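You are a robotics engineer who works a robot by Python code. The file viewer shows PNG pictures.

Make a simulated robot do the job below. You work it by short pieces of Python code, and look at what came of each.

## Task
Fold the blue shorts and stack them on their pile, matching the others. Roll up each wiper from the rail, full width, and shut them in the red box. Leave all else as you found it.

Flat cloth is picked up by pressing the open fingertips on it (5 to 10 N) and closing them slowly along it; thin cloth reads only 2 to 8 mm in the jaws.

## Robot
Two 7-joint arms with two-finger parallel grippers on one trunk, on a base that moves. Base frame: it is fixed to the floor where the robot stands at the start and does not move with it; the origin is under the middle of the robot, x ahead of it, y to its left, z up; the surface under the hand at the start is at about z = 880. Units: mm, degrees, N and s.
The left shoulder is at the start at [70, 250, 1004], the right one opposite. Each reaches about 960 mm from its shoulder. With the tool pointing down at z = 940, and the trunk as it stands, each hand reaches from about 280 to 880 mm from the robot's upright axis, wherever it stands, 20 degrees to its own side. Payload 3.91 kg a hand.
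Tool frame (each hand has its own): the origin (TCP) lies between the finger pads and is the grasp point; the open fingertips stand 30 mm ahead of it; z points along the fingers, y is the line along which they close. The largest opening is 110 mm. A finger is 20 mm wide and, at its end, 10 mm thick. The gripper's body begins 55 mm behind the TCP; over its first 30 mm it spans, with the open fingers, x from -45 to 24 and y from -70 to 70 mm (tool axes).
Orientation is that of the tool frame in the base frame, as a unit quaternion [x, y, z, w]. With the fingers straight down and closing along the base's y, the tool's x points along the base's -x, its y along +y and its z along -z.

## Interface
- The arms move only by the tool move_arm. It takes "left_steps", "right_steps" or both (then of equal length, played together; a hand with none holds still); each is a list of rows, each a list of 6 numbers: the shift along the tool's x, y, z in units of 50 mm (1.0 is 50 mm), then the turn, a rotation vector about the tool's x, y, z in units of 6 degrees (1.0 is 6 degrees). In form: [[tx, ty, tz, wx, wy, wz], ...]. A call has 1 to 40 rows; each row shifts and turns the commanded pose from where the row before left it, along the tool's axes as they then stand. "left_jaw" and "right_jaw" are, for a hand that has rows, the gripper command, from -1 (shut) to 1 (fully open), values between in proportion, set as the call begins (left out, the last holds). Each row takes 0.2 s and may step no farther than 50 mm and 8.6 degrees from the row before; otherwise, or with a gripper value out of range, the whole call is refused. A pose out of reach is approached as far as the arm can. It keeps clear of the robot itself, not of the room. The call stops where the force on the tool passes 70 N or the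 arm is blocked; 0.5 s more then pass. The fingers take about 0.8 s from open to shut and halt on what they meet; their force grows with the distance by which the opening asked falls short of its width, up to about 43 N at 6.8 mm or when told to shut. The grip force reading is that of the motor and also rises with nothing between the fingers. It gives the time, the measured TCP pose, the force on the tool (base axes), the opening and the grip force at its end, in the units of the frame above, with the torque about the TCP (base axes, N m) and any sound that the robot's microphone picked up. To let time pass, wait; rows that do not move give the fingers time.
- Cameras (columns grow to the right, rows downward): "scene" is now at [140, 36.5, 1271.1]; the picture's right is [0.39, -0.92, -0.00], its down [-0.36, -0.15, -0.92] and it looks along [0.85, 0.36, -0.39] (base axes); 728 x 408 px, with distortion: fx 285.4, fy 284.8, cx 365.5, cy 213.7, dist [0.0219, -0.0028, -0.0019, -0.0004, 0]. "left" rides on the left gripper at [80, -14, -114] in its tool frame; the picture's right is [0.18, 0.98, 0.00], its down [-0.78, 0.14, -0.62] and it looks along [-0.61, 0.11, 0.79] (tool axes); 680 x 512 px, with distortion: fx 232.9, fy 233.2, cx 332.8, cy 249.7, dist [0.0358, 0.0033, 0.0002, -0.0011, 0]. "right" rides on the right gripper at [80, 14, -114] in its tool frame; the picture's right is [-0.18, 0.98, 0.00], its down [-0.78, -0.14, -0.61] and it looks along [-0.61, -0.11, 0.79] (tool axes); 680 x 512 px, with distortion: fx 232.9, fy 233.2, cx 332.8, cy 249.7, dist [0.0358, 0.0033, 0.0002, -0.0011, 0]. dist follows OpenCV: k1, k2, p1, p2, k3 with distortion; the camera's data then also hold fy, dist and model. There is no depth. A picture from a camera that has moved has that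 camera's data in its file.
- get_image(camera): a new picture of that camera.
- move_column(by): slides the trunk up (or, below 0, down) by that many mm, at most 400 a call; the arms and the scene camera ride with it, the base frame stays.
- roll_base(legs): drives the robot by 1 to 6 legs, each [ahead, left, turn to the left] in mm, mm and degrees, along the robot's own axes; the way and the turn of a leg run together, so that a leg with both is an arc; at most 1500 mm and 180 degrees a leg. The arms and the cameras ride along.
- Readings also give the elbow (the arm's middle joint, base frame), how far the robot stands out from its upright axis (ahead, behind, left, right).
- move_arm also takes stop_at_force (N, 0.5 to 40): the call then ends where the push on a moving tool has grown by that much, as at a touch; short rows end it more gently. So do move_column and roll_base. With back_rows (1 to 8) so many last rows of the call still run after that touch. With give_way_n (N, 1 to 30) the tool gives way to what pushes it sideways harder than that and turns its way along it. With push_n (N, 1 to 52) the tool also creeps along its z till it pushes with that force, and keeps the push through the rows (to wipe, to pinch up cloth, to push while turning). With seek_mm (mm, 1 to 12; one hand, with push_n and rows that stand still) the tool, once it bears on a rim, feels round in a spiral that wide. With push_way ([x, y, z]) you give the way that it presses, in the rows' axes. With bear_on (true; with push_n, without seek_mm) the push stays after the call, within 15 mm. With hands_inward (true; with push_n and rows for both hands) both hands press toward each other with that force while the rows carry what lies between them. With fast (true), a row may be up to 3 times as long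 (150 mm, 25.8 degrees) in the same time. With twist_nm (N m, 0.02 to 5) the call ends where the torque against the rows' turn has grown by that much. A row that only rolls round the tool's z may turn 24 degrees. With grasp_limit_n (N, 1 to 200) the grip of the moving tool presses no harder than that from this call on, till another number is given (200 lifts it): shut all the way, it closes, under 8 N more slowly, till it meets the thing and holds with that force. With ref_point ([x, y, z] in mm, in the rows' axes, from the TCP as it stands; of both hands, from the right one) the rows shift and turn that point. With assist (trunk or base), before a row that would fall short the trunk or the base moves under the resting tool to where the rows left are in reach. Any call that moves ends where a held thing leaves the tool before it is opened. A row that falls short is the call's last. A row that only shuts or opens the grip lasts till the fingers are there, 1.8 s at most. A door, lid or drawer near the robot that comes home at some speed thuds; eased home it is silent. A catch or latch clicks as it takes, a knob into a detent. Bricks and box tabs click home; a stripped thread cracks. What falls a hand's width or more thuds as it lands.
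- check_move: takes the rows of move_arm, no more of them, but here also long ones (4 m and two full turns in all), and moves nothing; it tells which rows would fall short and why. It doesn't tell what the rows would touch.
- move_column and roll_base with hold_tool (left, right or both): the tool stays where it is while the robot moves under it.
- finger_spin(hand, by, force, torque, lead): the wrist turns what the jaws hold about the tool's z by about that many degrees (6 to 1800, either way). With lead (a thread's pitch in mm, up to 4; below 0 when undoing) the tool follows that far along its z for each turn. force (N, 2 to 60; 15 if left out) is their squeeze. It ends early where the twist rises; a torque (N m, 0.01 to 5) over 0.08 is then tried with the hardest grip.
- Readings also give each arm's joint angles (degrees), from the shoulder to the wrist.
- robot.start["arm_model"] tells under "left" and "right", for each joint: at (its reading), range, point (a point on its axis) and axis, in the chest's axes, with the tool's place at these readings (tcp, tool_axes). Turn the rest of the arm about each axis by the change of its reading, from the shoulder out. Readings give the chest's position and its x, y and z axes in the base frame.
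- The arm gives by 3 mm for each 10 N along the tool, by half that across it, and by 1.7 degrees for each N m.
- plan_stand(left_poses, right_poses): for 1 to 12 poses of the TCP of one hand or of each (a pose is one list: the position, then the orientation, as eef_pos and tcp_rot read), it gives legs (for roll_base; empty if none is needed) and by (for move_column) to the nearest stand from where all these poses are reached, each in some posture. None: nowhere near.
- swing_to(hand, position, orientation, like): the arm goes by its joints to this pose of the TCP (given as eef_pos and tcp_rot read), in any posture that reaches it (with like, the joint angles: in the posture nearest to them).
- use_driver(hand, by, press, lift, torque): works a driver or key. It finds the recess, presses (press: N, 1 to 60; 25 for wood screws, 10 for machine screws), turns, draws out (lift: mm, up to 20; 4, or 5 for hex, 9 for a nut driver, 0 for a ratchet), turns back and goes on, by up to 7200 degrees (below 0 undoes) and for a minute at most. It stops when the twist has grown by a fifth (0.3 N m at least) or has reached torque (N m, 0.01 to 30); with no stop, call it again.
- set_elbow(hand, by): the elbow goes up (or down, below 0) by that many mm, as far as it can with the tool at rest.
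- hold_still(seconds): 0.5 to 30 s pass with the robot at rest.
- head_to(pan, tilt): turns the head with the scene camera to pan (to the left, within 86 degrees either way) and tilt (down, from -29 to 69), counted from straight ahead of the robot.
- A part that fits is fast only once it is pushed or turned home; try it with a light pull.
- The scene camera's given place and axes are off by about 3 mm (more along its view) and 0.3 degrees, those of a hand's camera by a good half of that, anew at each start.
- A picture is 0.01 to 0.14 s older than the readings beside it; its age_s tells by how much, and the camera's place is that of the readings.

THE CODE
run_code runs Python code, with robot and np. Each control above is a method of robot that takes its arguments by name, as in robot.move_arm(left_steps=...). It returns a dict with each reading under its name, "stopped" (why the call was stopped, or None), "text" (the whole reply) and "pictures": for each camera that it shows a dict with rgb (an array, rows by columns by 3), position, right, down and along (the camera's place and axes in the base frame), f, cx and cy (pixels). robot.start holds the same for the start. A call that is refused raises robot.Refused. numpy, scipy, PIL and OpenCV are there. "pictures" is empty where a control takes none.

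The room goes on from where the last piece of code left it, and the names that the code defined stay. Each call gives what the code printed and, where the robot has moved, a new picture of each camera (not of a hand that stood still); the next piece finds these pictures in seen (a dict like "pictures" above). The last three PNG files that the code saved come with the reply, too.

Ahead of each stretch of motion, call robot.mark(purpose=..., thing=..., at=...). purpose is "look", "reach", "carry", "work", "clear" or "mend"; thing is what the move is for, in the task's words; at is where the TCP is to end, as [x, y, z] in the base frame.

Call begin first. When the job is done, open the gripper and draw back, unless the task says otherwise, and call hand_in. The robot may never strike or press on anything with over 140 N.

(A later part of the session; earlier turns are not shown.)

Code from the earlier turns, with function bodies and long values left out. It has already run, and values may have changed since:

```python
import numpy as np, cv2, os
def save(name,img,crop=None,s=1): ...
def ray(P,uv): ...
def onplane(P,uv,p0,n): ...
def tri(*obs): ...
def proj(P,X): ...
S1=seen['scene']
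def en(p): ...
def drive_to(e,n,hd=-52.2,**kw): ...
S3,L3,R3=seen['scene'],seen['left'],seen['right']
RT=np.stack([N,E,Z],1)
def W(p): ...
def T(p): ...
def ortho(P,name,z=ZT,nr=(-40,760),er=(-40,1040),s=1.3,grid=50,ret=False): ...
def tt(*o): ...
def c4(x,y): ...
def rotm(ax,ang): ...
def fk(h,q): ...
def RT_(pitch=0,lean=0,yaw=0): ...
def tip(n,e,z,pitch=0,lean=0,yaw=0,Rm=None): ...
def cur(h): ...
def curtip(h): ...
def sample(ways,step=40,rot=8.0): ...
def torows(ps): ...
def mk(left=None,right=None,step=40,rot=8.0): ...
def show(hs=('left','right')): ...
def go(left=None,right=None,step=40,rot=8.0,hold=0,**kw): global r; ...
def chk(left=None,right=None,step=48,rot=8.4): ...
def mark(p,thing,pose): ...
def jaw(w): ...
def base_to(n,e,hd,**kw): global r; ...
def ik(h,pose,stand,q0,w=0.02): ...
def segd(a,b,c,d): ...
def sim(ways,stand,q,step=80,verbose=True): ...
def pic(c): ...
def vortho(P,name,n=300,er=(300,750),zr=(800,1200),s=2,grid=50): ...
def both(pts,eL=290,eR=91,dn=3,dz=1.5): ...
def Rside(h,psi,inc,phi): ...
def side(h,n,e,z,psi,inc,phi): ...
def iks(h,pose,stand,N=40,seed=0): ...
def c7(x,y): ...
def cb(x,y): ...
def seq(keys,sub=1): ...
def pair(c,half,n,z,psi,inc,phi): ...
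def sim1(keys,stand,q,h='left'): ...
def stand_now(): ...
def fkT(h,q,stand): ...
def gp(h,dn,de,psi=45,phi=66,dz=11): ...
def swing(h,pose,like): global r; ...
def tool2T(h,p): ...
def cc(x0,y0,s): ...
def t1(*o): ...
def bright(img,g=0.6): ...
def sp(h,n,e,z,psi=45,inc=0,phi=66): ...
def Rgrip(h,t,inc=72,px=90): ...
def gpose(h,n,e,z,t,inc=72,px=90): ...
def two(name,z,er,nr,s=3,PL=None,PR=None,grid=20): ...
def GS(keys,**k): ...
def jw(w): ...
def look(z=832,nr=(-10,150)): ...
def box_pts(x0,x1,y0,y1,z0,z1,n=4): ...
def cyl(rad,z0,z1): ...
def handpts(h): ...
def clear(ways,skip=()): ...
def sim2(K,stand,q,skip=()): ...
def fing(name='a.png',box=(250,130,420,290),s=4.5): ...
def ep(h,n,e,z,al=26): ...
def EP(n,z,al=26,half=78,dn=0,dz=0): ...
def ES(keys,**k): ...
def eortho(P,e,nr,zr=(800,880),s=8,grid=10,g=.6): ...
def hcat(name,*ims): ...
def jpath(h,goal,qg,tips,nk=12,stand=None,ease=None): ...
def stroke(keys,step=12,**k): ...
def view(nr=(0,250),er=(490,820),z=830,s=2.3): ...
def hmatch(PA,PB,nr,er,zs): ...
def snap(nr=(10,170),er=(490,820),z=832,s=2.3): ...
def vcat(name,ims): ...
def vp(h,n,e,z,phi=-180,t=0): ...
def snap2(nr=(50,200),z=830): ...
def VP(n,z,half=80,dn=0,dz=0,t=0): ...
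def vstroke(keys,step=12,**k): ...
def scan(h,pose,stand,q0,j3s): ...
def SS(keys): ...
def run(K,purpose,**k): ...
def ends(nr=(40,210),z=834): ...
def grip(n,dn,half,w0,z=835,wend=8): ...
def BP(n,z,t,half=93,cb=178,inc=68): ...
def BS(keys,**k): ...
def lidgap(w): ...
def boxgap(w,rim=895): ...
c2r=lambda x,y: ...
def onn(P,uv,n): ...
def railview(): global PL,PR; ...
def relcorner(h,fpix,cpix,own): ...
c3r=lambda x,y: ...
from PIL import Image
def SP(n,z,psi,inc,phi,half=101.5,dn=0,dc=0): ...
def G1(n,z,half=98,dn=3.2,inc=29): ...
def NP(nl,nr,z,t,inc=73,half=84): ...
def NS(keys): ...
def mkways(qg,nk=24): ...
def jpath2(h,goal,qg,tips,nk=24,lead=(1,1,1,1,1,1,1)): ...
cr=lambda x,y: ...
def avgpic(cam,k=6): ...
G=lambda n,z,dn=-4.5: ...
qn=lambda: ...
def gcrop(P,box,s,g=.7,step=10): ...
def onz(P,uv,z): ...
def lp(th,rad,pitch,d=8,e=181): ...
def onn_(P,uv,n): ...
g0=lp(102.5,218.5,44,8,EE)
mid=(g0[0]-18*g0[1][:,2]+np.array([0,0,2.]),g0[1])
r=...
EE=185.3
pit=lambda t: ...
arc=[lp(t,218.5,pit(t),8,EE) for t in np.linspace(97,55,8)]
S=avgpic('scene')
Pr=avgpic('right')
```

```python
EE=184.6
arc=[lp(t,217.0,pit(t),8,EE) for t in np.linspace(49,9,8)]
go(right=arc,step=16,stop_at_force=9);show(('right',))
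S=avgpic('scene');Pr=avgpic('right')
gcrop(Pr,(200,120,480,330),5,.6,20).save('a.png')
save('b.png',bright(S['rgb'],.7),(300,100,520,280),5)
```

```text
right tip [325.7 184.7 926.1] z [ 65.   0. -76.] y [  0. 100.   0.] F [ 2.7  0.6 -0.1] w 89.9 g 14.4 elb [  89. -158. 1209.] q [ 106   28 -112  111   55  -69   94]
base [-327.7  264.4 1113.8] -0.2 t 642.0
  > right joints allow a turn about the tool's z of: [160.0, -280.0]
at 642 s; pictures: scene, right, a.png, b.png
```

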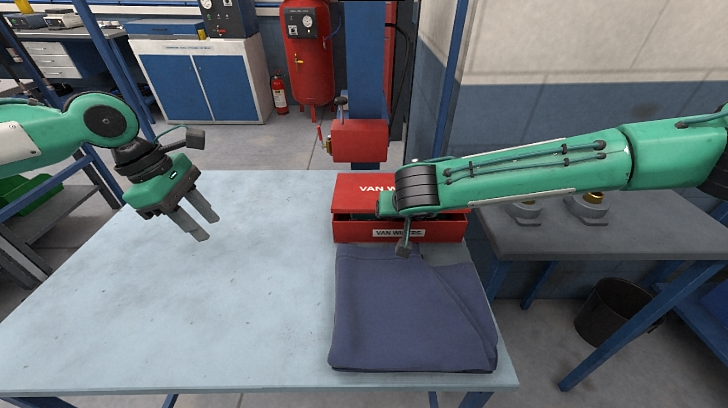

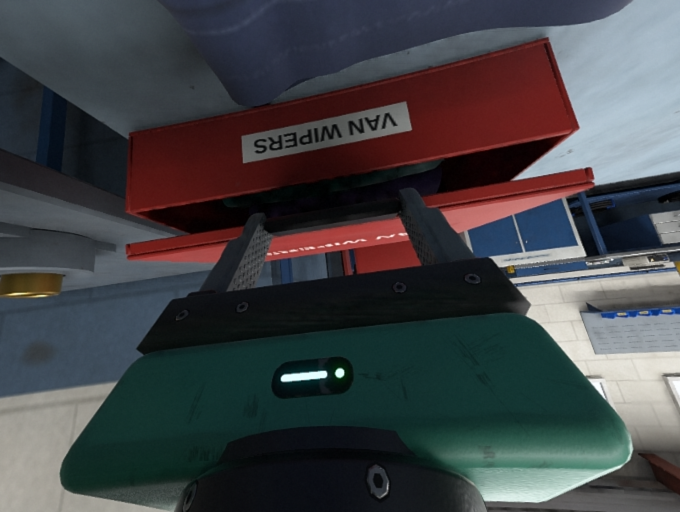

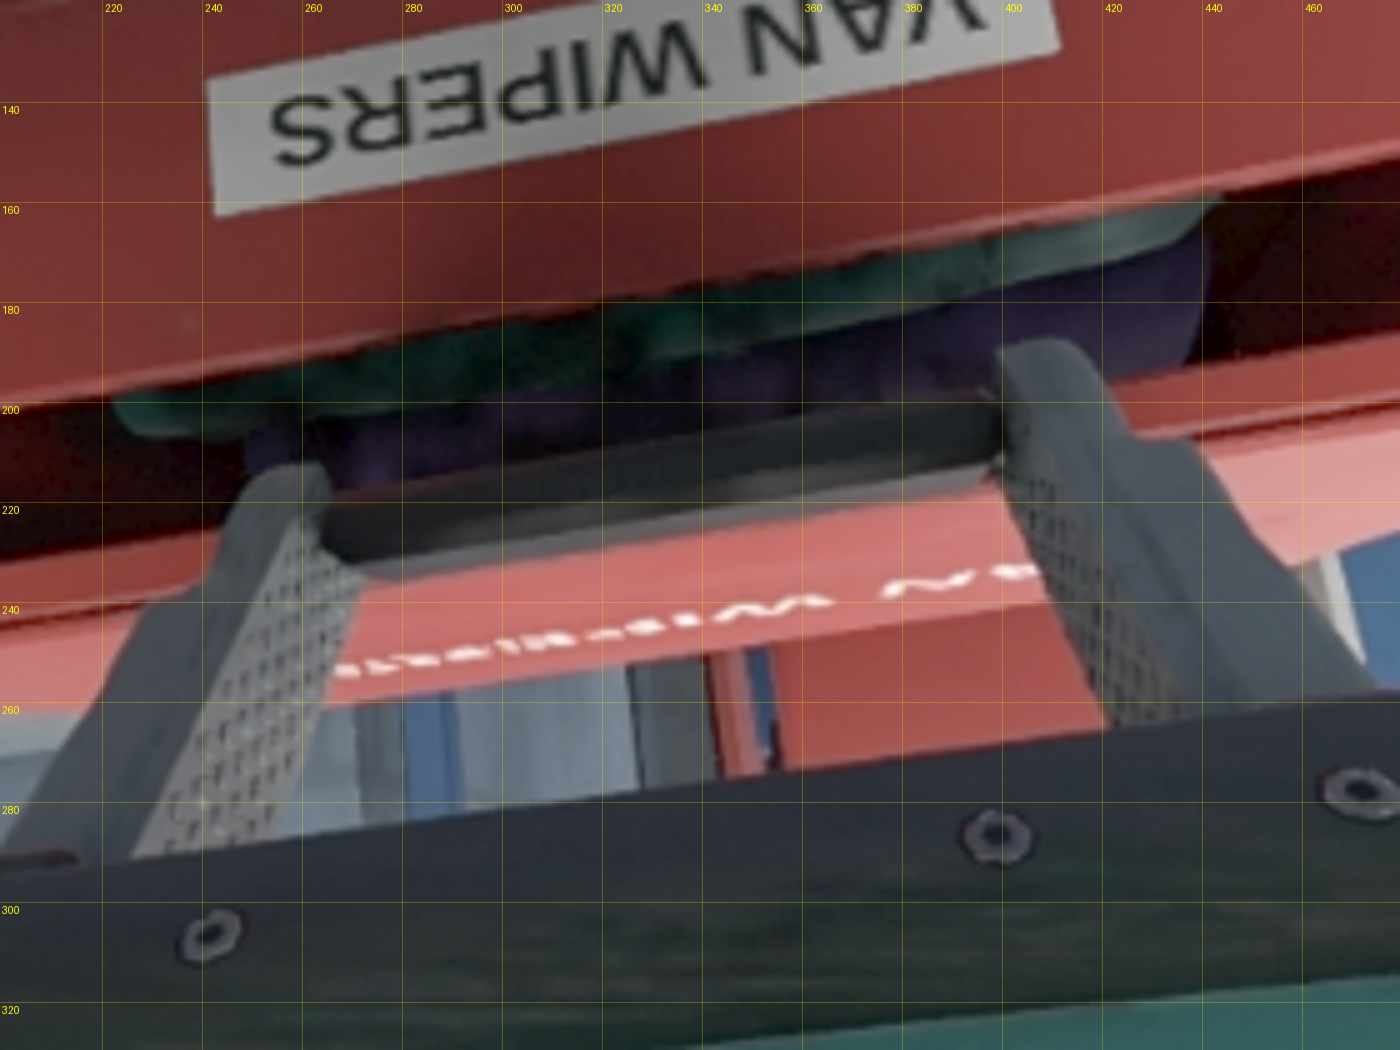

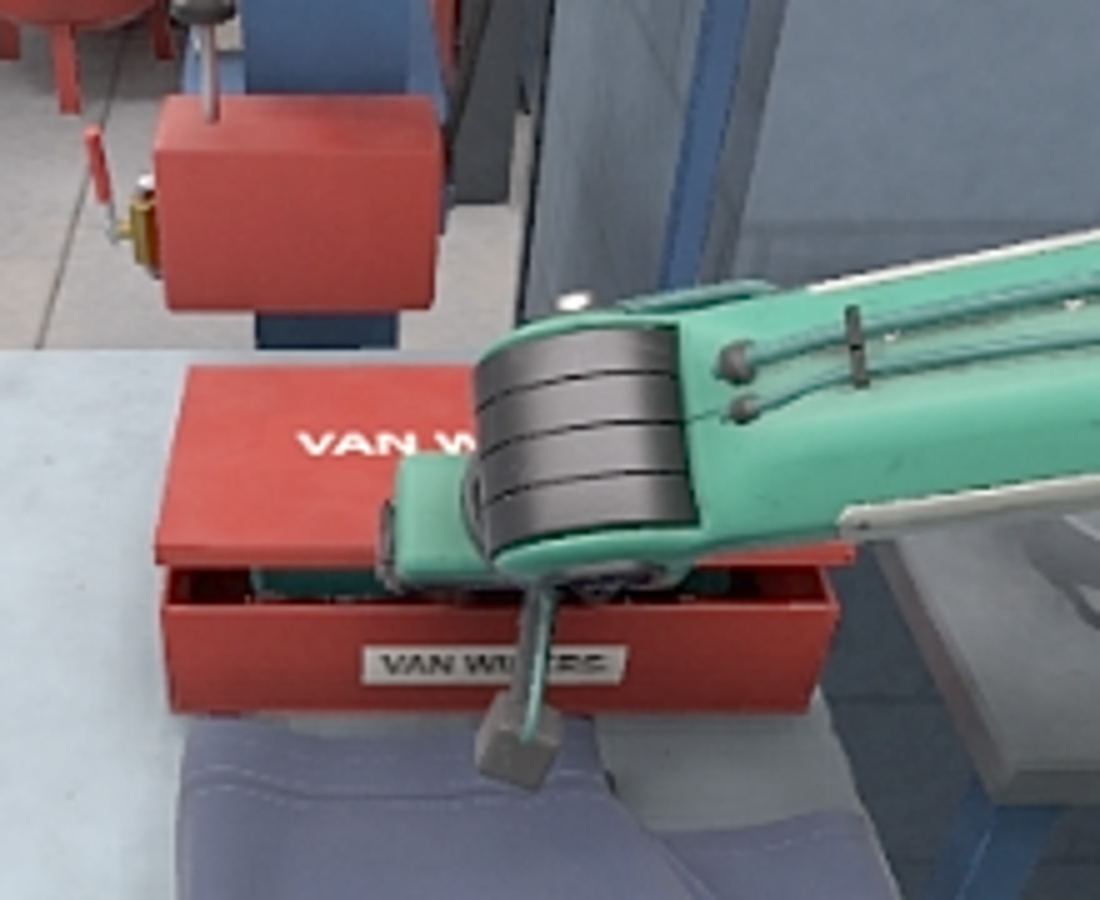

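```python
arc=[lp(t,216.5,49.7,8,EE) for t in (6,3,0,-2)]
go(right=arc,step=3.2,stop_at_force=6);show(('right',))
S=avgpic('scene');Pr=avgpic('right')
gcrop(Pr,(90,100,630,300),3,.6,40).save('a.png')
save('b.png',bright(S['rgb'],.7),(300,130,520,280),5)
```

```text
STOPPED stopped in row 11 (right hand): the force on the tool changed by as much as was asked; the commanded pose now lies on the row's line, as far along as the tool got
right tip [322.7 184.7 900. ] z [ 64.  -0. -77.] y [  0. 100.   0.] F [-3.2 -0.7 -0.3] w 89.9 g 14.2 elb [  94. -155. 1196.] q [ 104   28 -114  111   53  -68   96]
base [-327.7  264.4 1113.2] -0.2 t 644.7
  > right joints allow a turn about the tool's z of: [160.0, -290.0]
  > stopped in row 11 (right hand): the force on the tool changed by as much as was asked; the commanded pose now lies on the row's line, as far along as the tool got
at 645 s; pictures: scene, right, a.png, b.png
```

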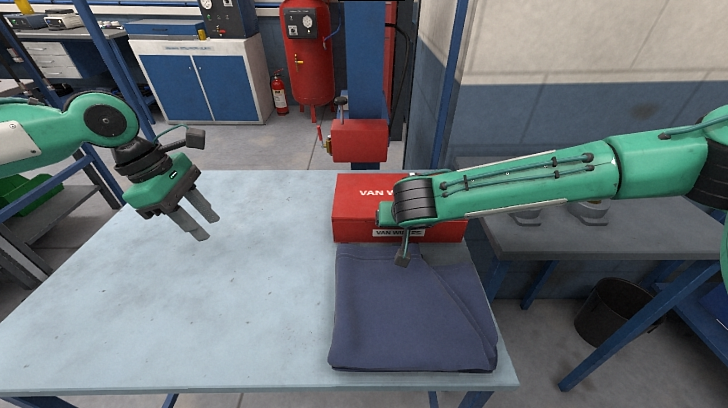

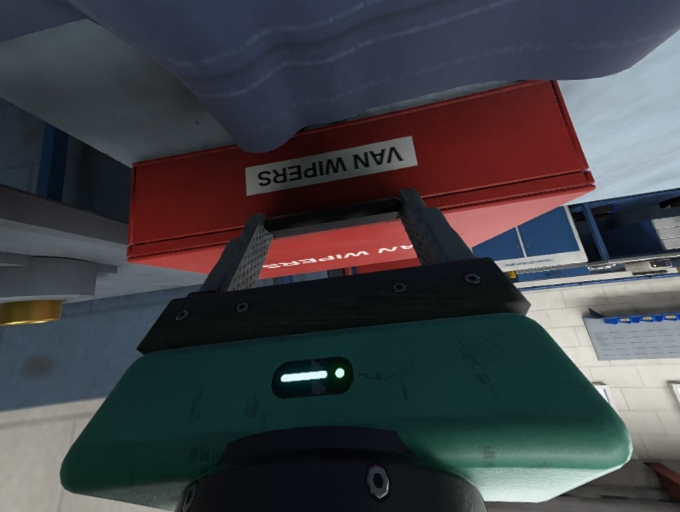

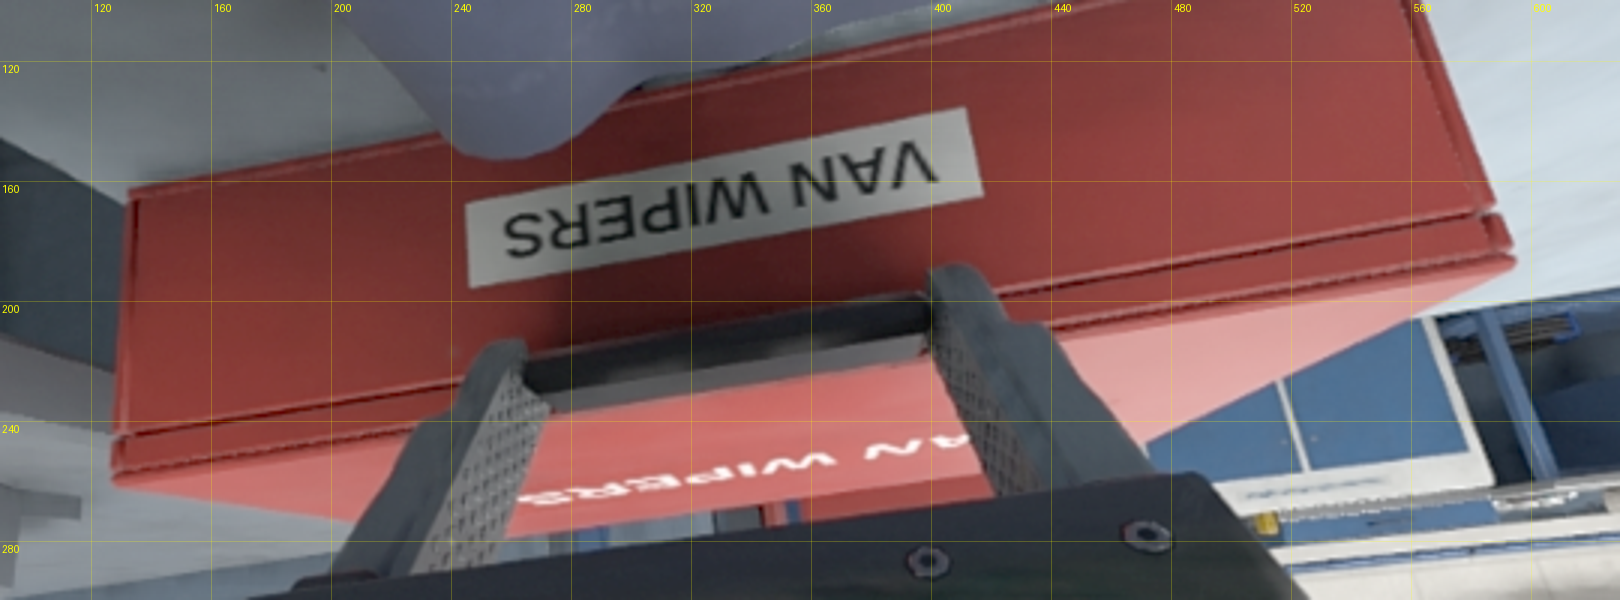

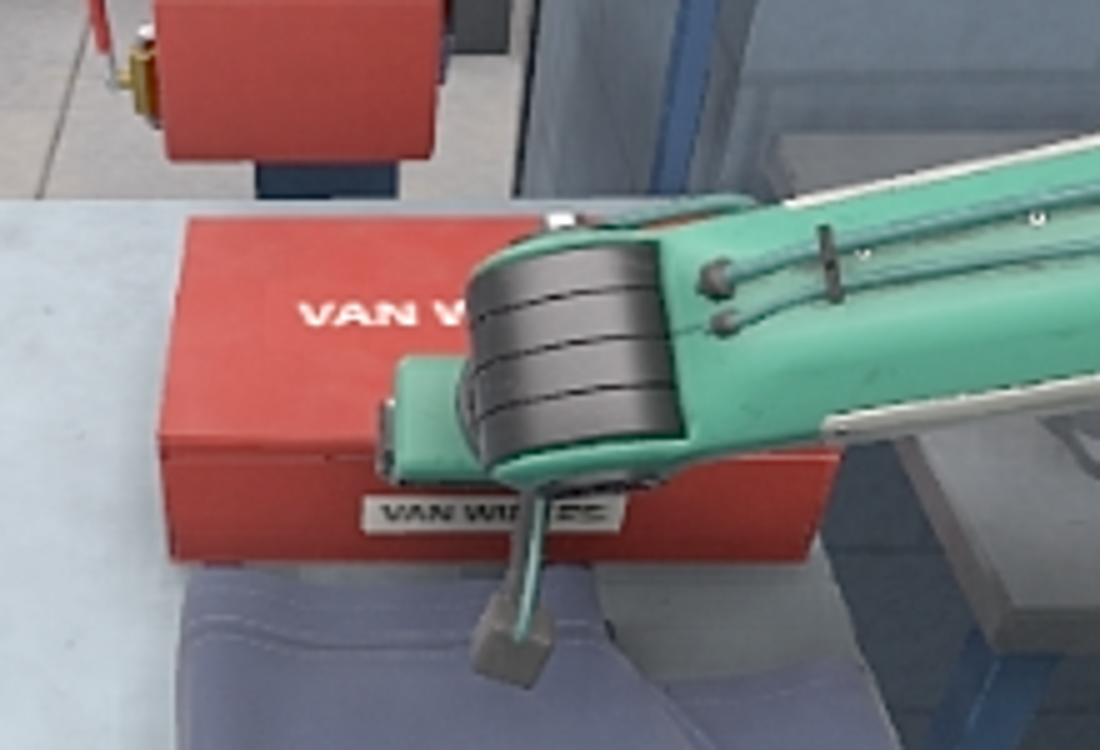

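```python
p,Rm=cur('right');t0=curtip('right')
wr=[tip(t0[0]-22,t0[1],t0[2]+22,Rm=Rm),tip(265,175,985,Rm=Rm),tip(215,110,1040,Rm=RT_(35,0,0))]
ww={'right':[cur('right')]+wr};sim(ww,stand_now(),qn(),step=30);clear(ww)
mark('clear','red box lid',wr[-1])
a=mk(right=wr[:1],step=14)
r=robot.move_arm(right_steps=[[0.]*6]*2+a['right_steps'],right_jaw=1.0,grasp_limit_n=200);show(('right',))
S=avgpic('scene');Pr=avgpic('right')
gcrop(Pr,(90,60,630,300),3,.6,400).save('a.png')
```

```text
err 0.0 clear 1000000000 ('right', array([ 121,   44, -106,  128,   76,  -77,   86]), array([   2., -248., 1264.]))
{}
right tip [302.  184.8 921.9] z [ 64.  -0. -77.] y [  0. 100.   0.] F [-0.1 -0.1 -0.2] w 109.9 g 0.1 elb [  87. -161. 1208.] q [ 106   29 -112  115   55  -71   96]
base [-327.7  264.4 1113.3] -0.2 t 646.9
  > right joints allow a turn about the tool's z of: [160.0, -290.0]
at 647 s; pictures: scene, right, a.png
```

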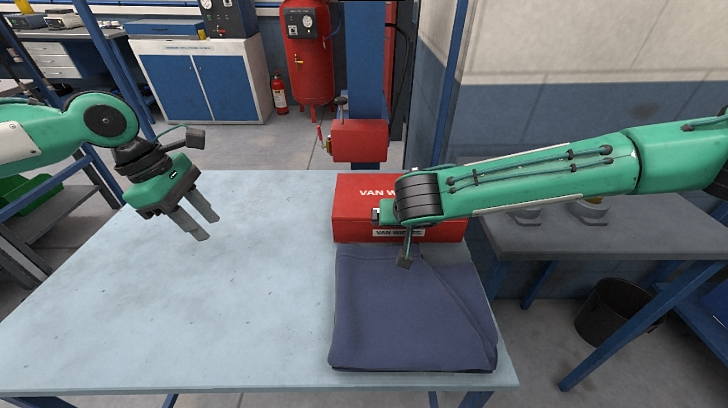

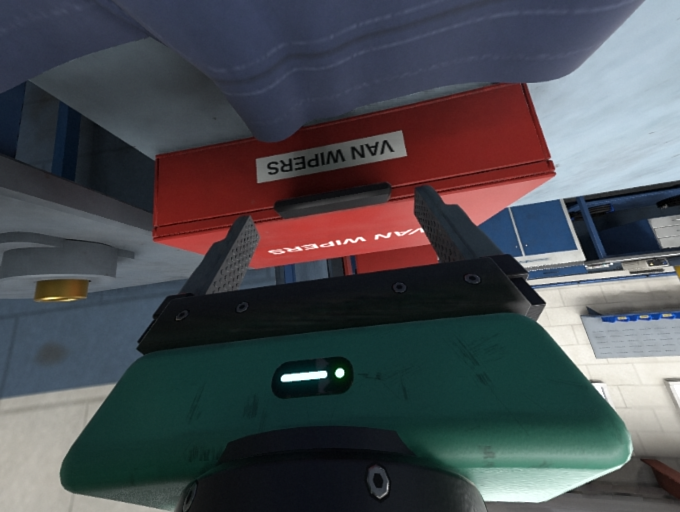

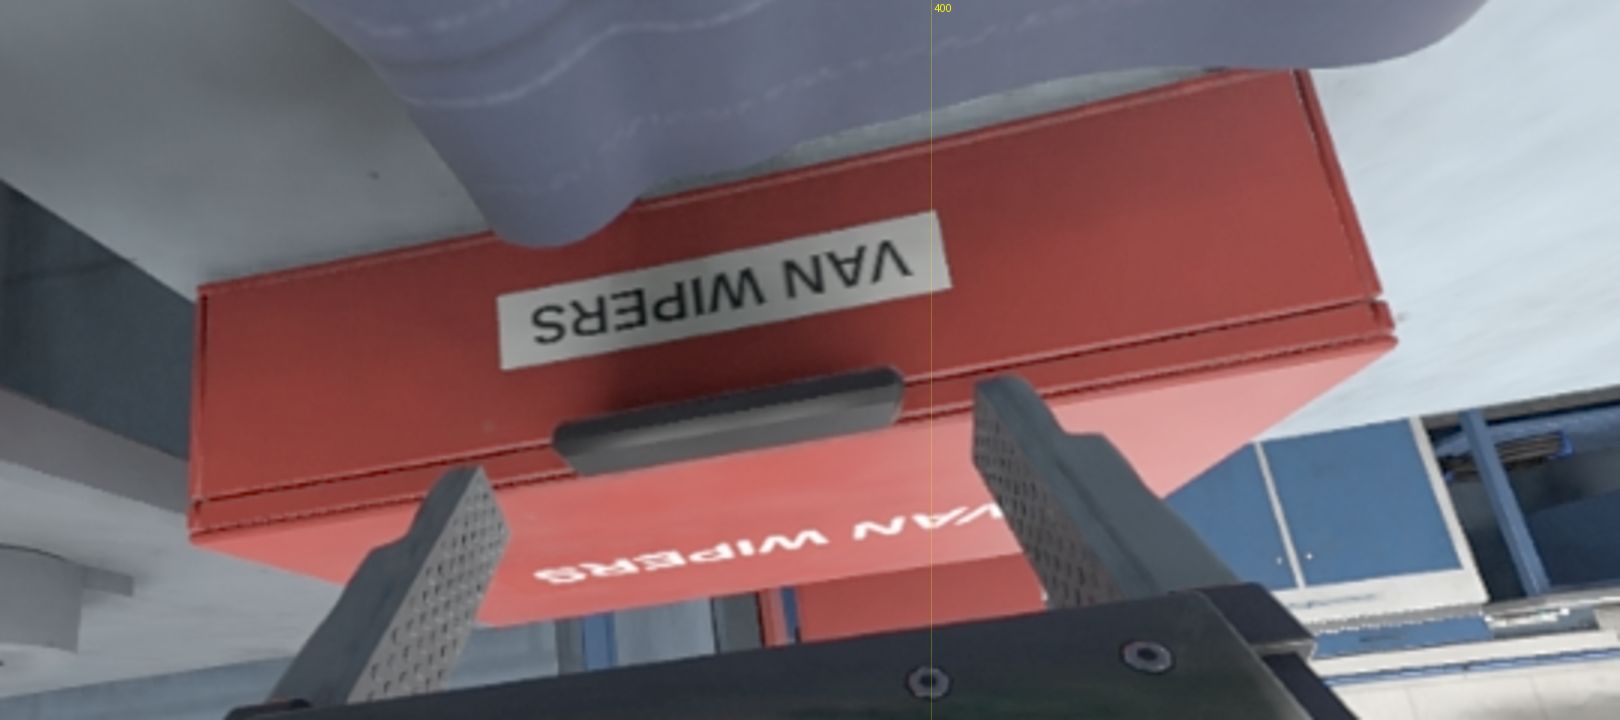

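```python
wr=[tip(262,165,985,Rm=Rm),tip(215,70,1070,Rm=RT_(38,0,0))]
ww={'right':[cur('right')]+wr};sim(ww,stand_now(),qn(),step=30);clear(ww)
mark('clear','red box lid',wr[-1])
a=mk(right=wr,step=32)
r=robot.move_arm(right_steps=a['right_steps'],left_steps=[[0.]*6]*len(a['right_steps']),left_jaw=1.0);show()
S=avgpic('scene');Pr=avgpic('right')
save('a.png',bright(S['rgb'],.75),(280,140,560,400),4)
ortho(S,'b.png',z=868,nr=(-30,360),er=(-30,400),s=2.4)
```

```text
err 0.0 clear 1000000000 ('right', array([ 124,   51, -105,  129,   76,  -78,   80]), array([ -34., -282., 1259.]))
{}
left tip [204.5 549.6 989.7] z [  0. -31. -95.] y [-100.    0.   -1.] F [-0.1 -0.3 -0.1] w 109.9 g 0.0 elb [ -78.  864. 1196.] q [ 117   63 -110  110  115  -77  133]
right tip [ 215.7   70.1 1070.3] z [ 62.   0. -79.] y [ -0. 100.   0.] F [-0.1 -0.2 -0.1] w 109.9 g 0.0 elb [ -37. -283. 1262.] q [ 125   51 -105  130   77  -78   80]
base [-327.7  264.4 1113.7] -0.2 t 649.5
  > left joints allow a turn about the tool's z of: [310.0, -40.0]
  > right joints allow a turn about the tool's z of: [90.0, -250.0]
at 650 s; pictures: scene, right, left, a.png, b.png
```

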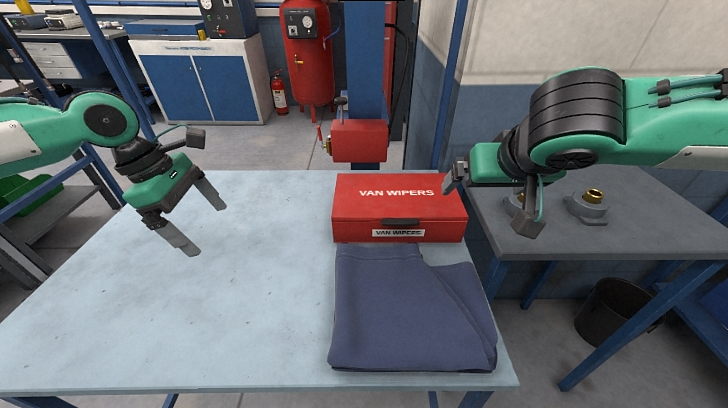

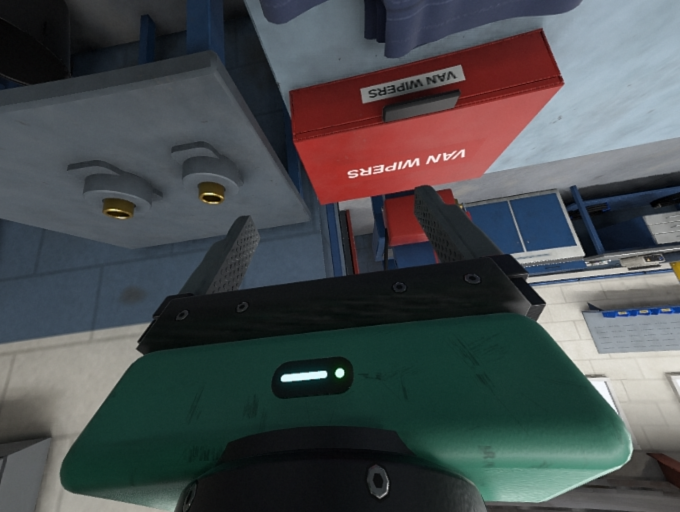

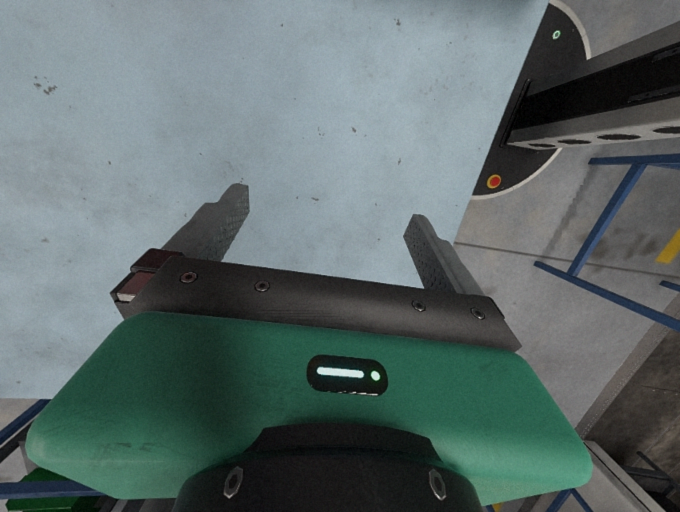

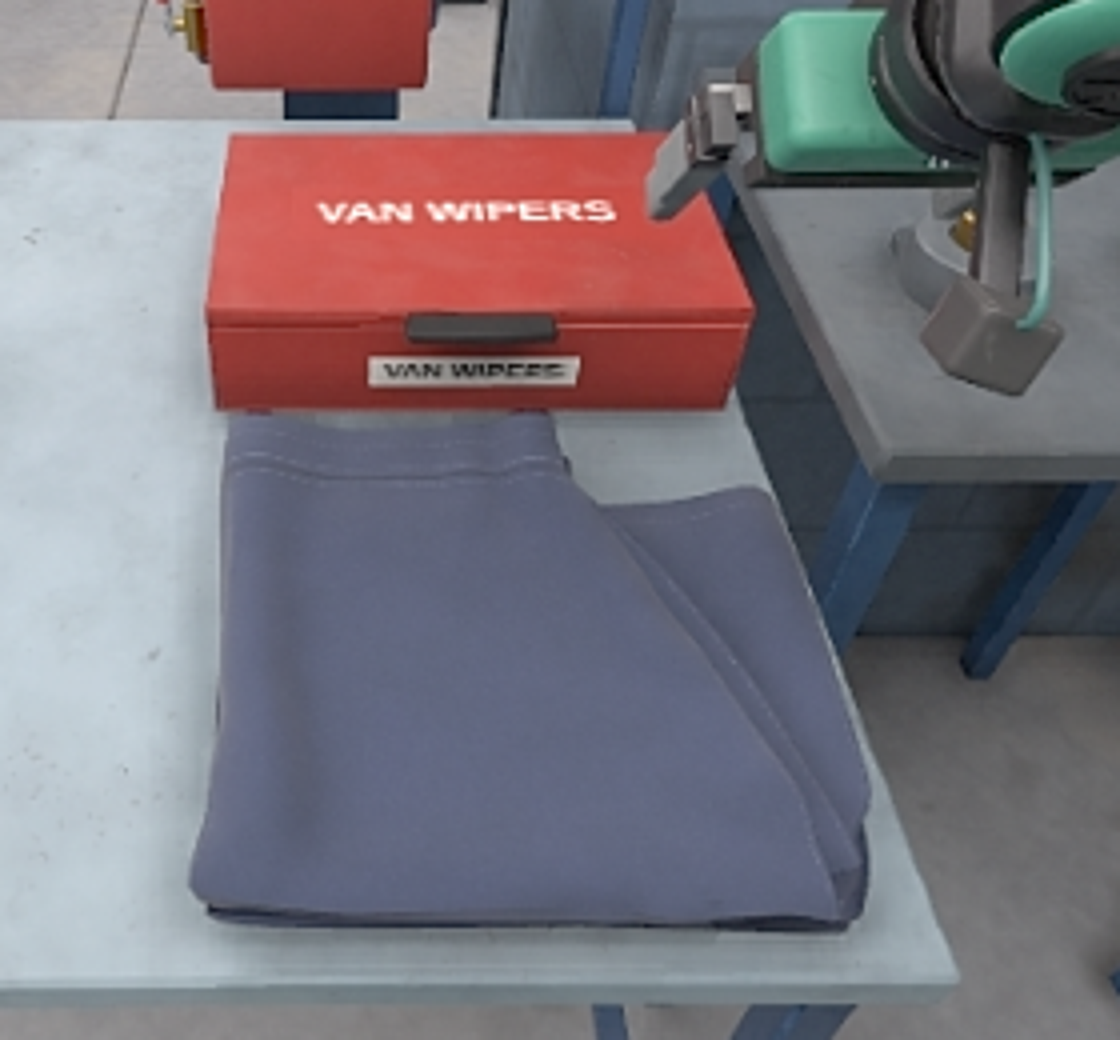

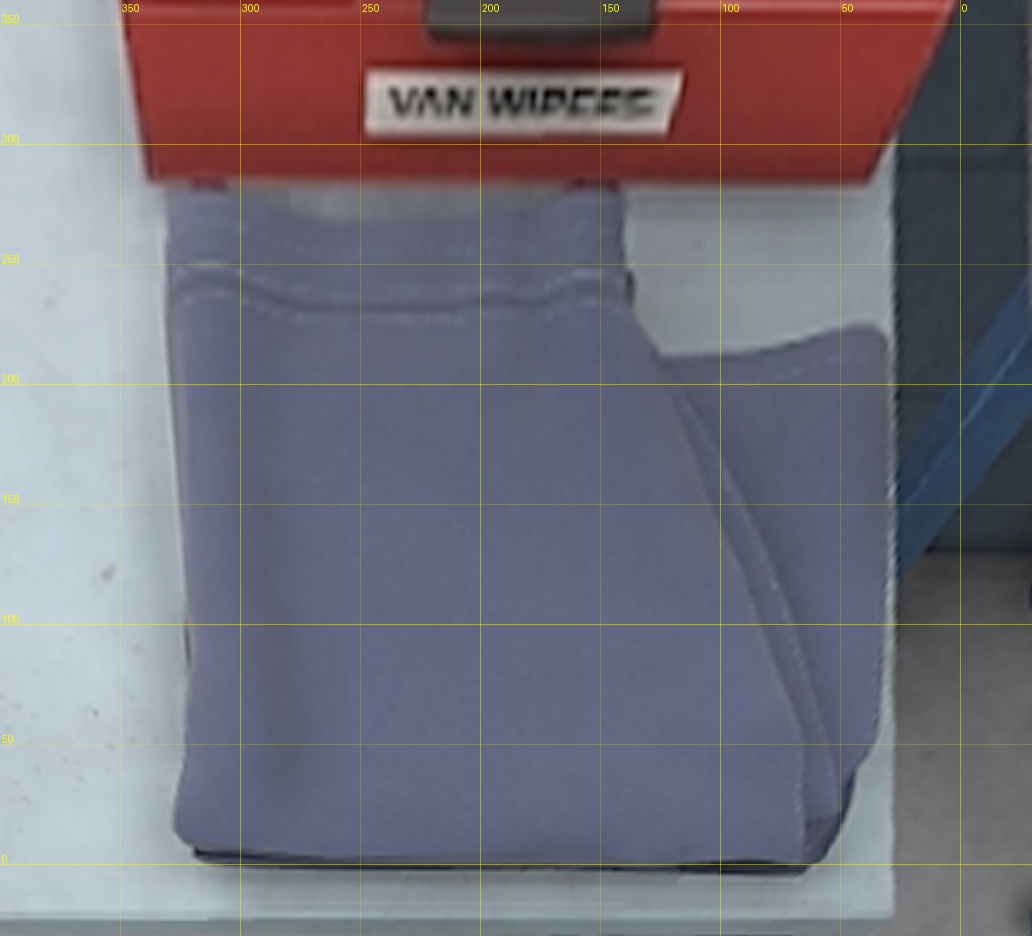

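```python
ims=[]
for k in('S0','S1','S3','S4'):
    ims.append(Image.fromarray(globals()[k]['rgb']))
im=Image.new('RGB',(728*2,408*2))
for i,x in enumerate(ims): im.paste(x,((i%2)*728,(i//2)*408))
im.save('a.png')
hcat('b.png',*[ortho(P_,None,z=858,nr=(-40,600),er=(-60,440),s=1.2,ret=True) for P_ in(S1,S3,S)])
```

```text
at 650 s; pictures: a.png, b.png
```

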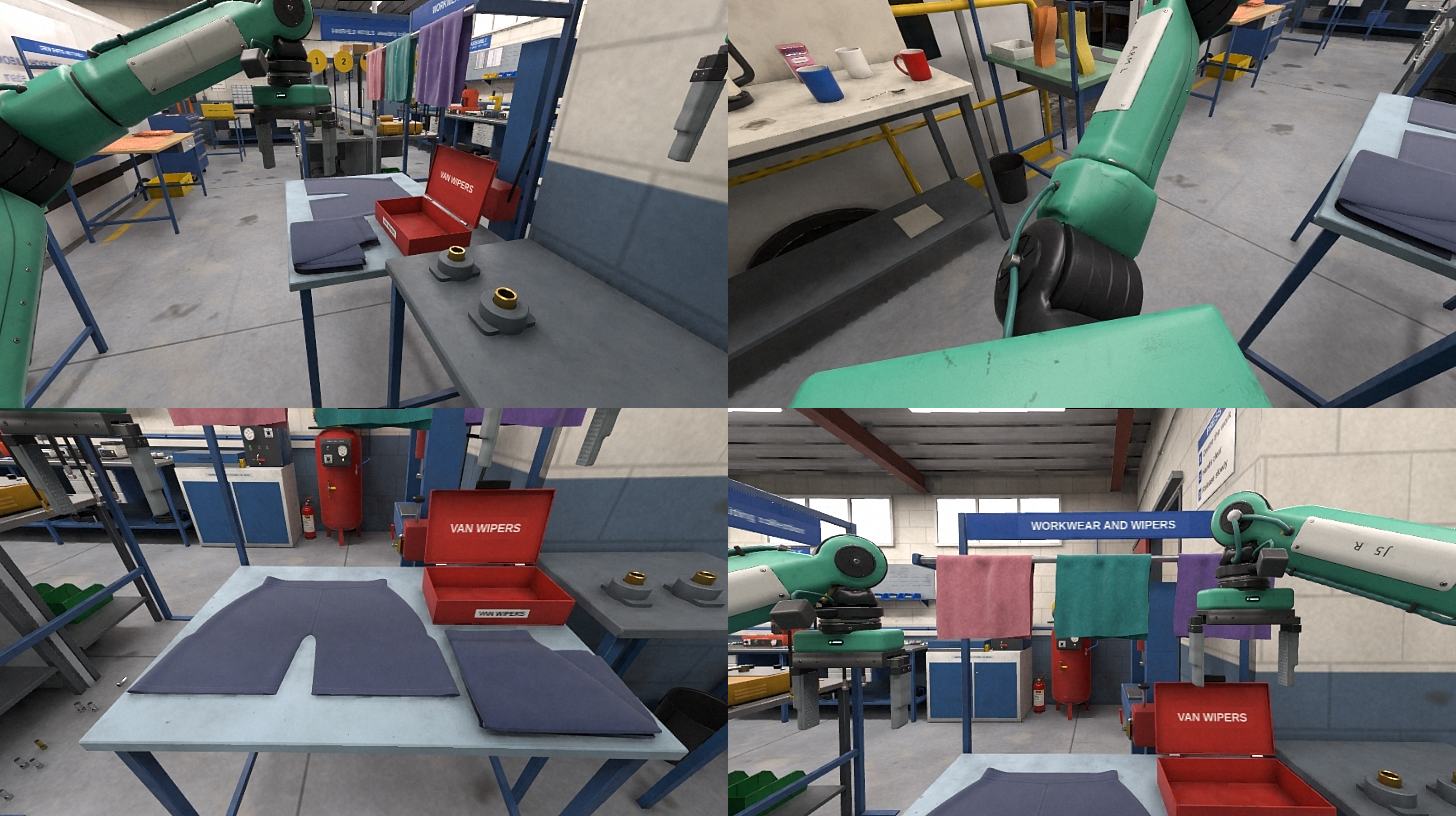

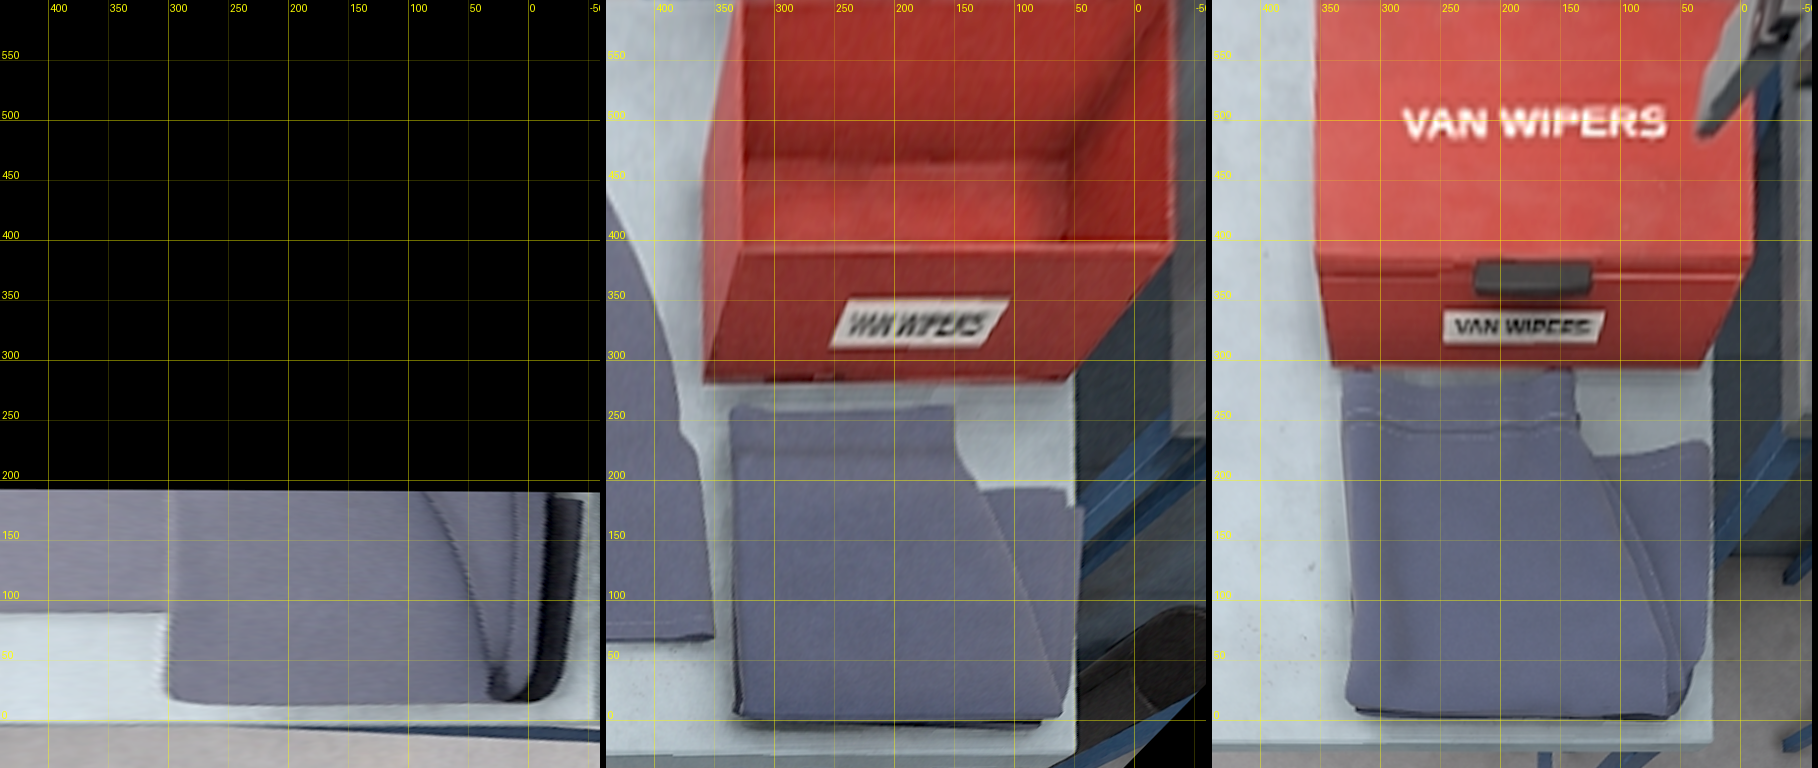

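Request:
hand_in()

```text
Handed in.
```

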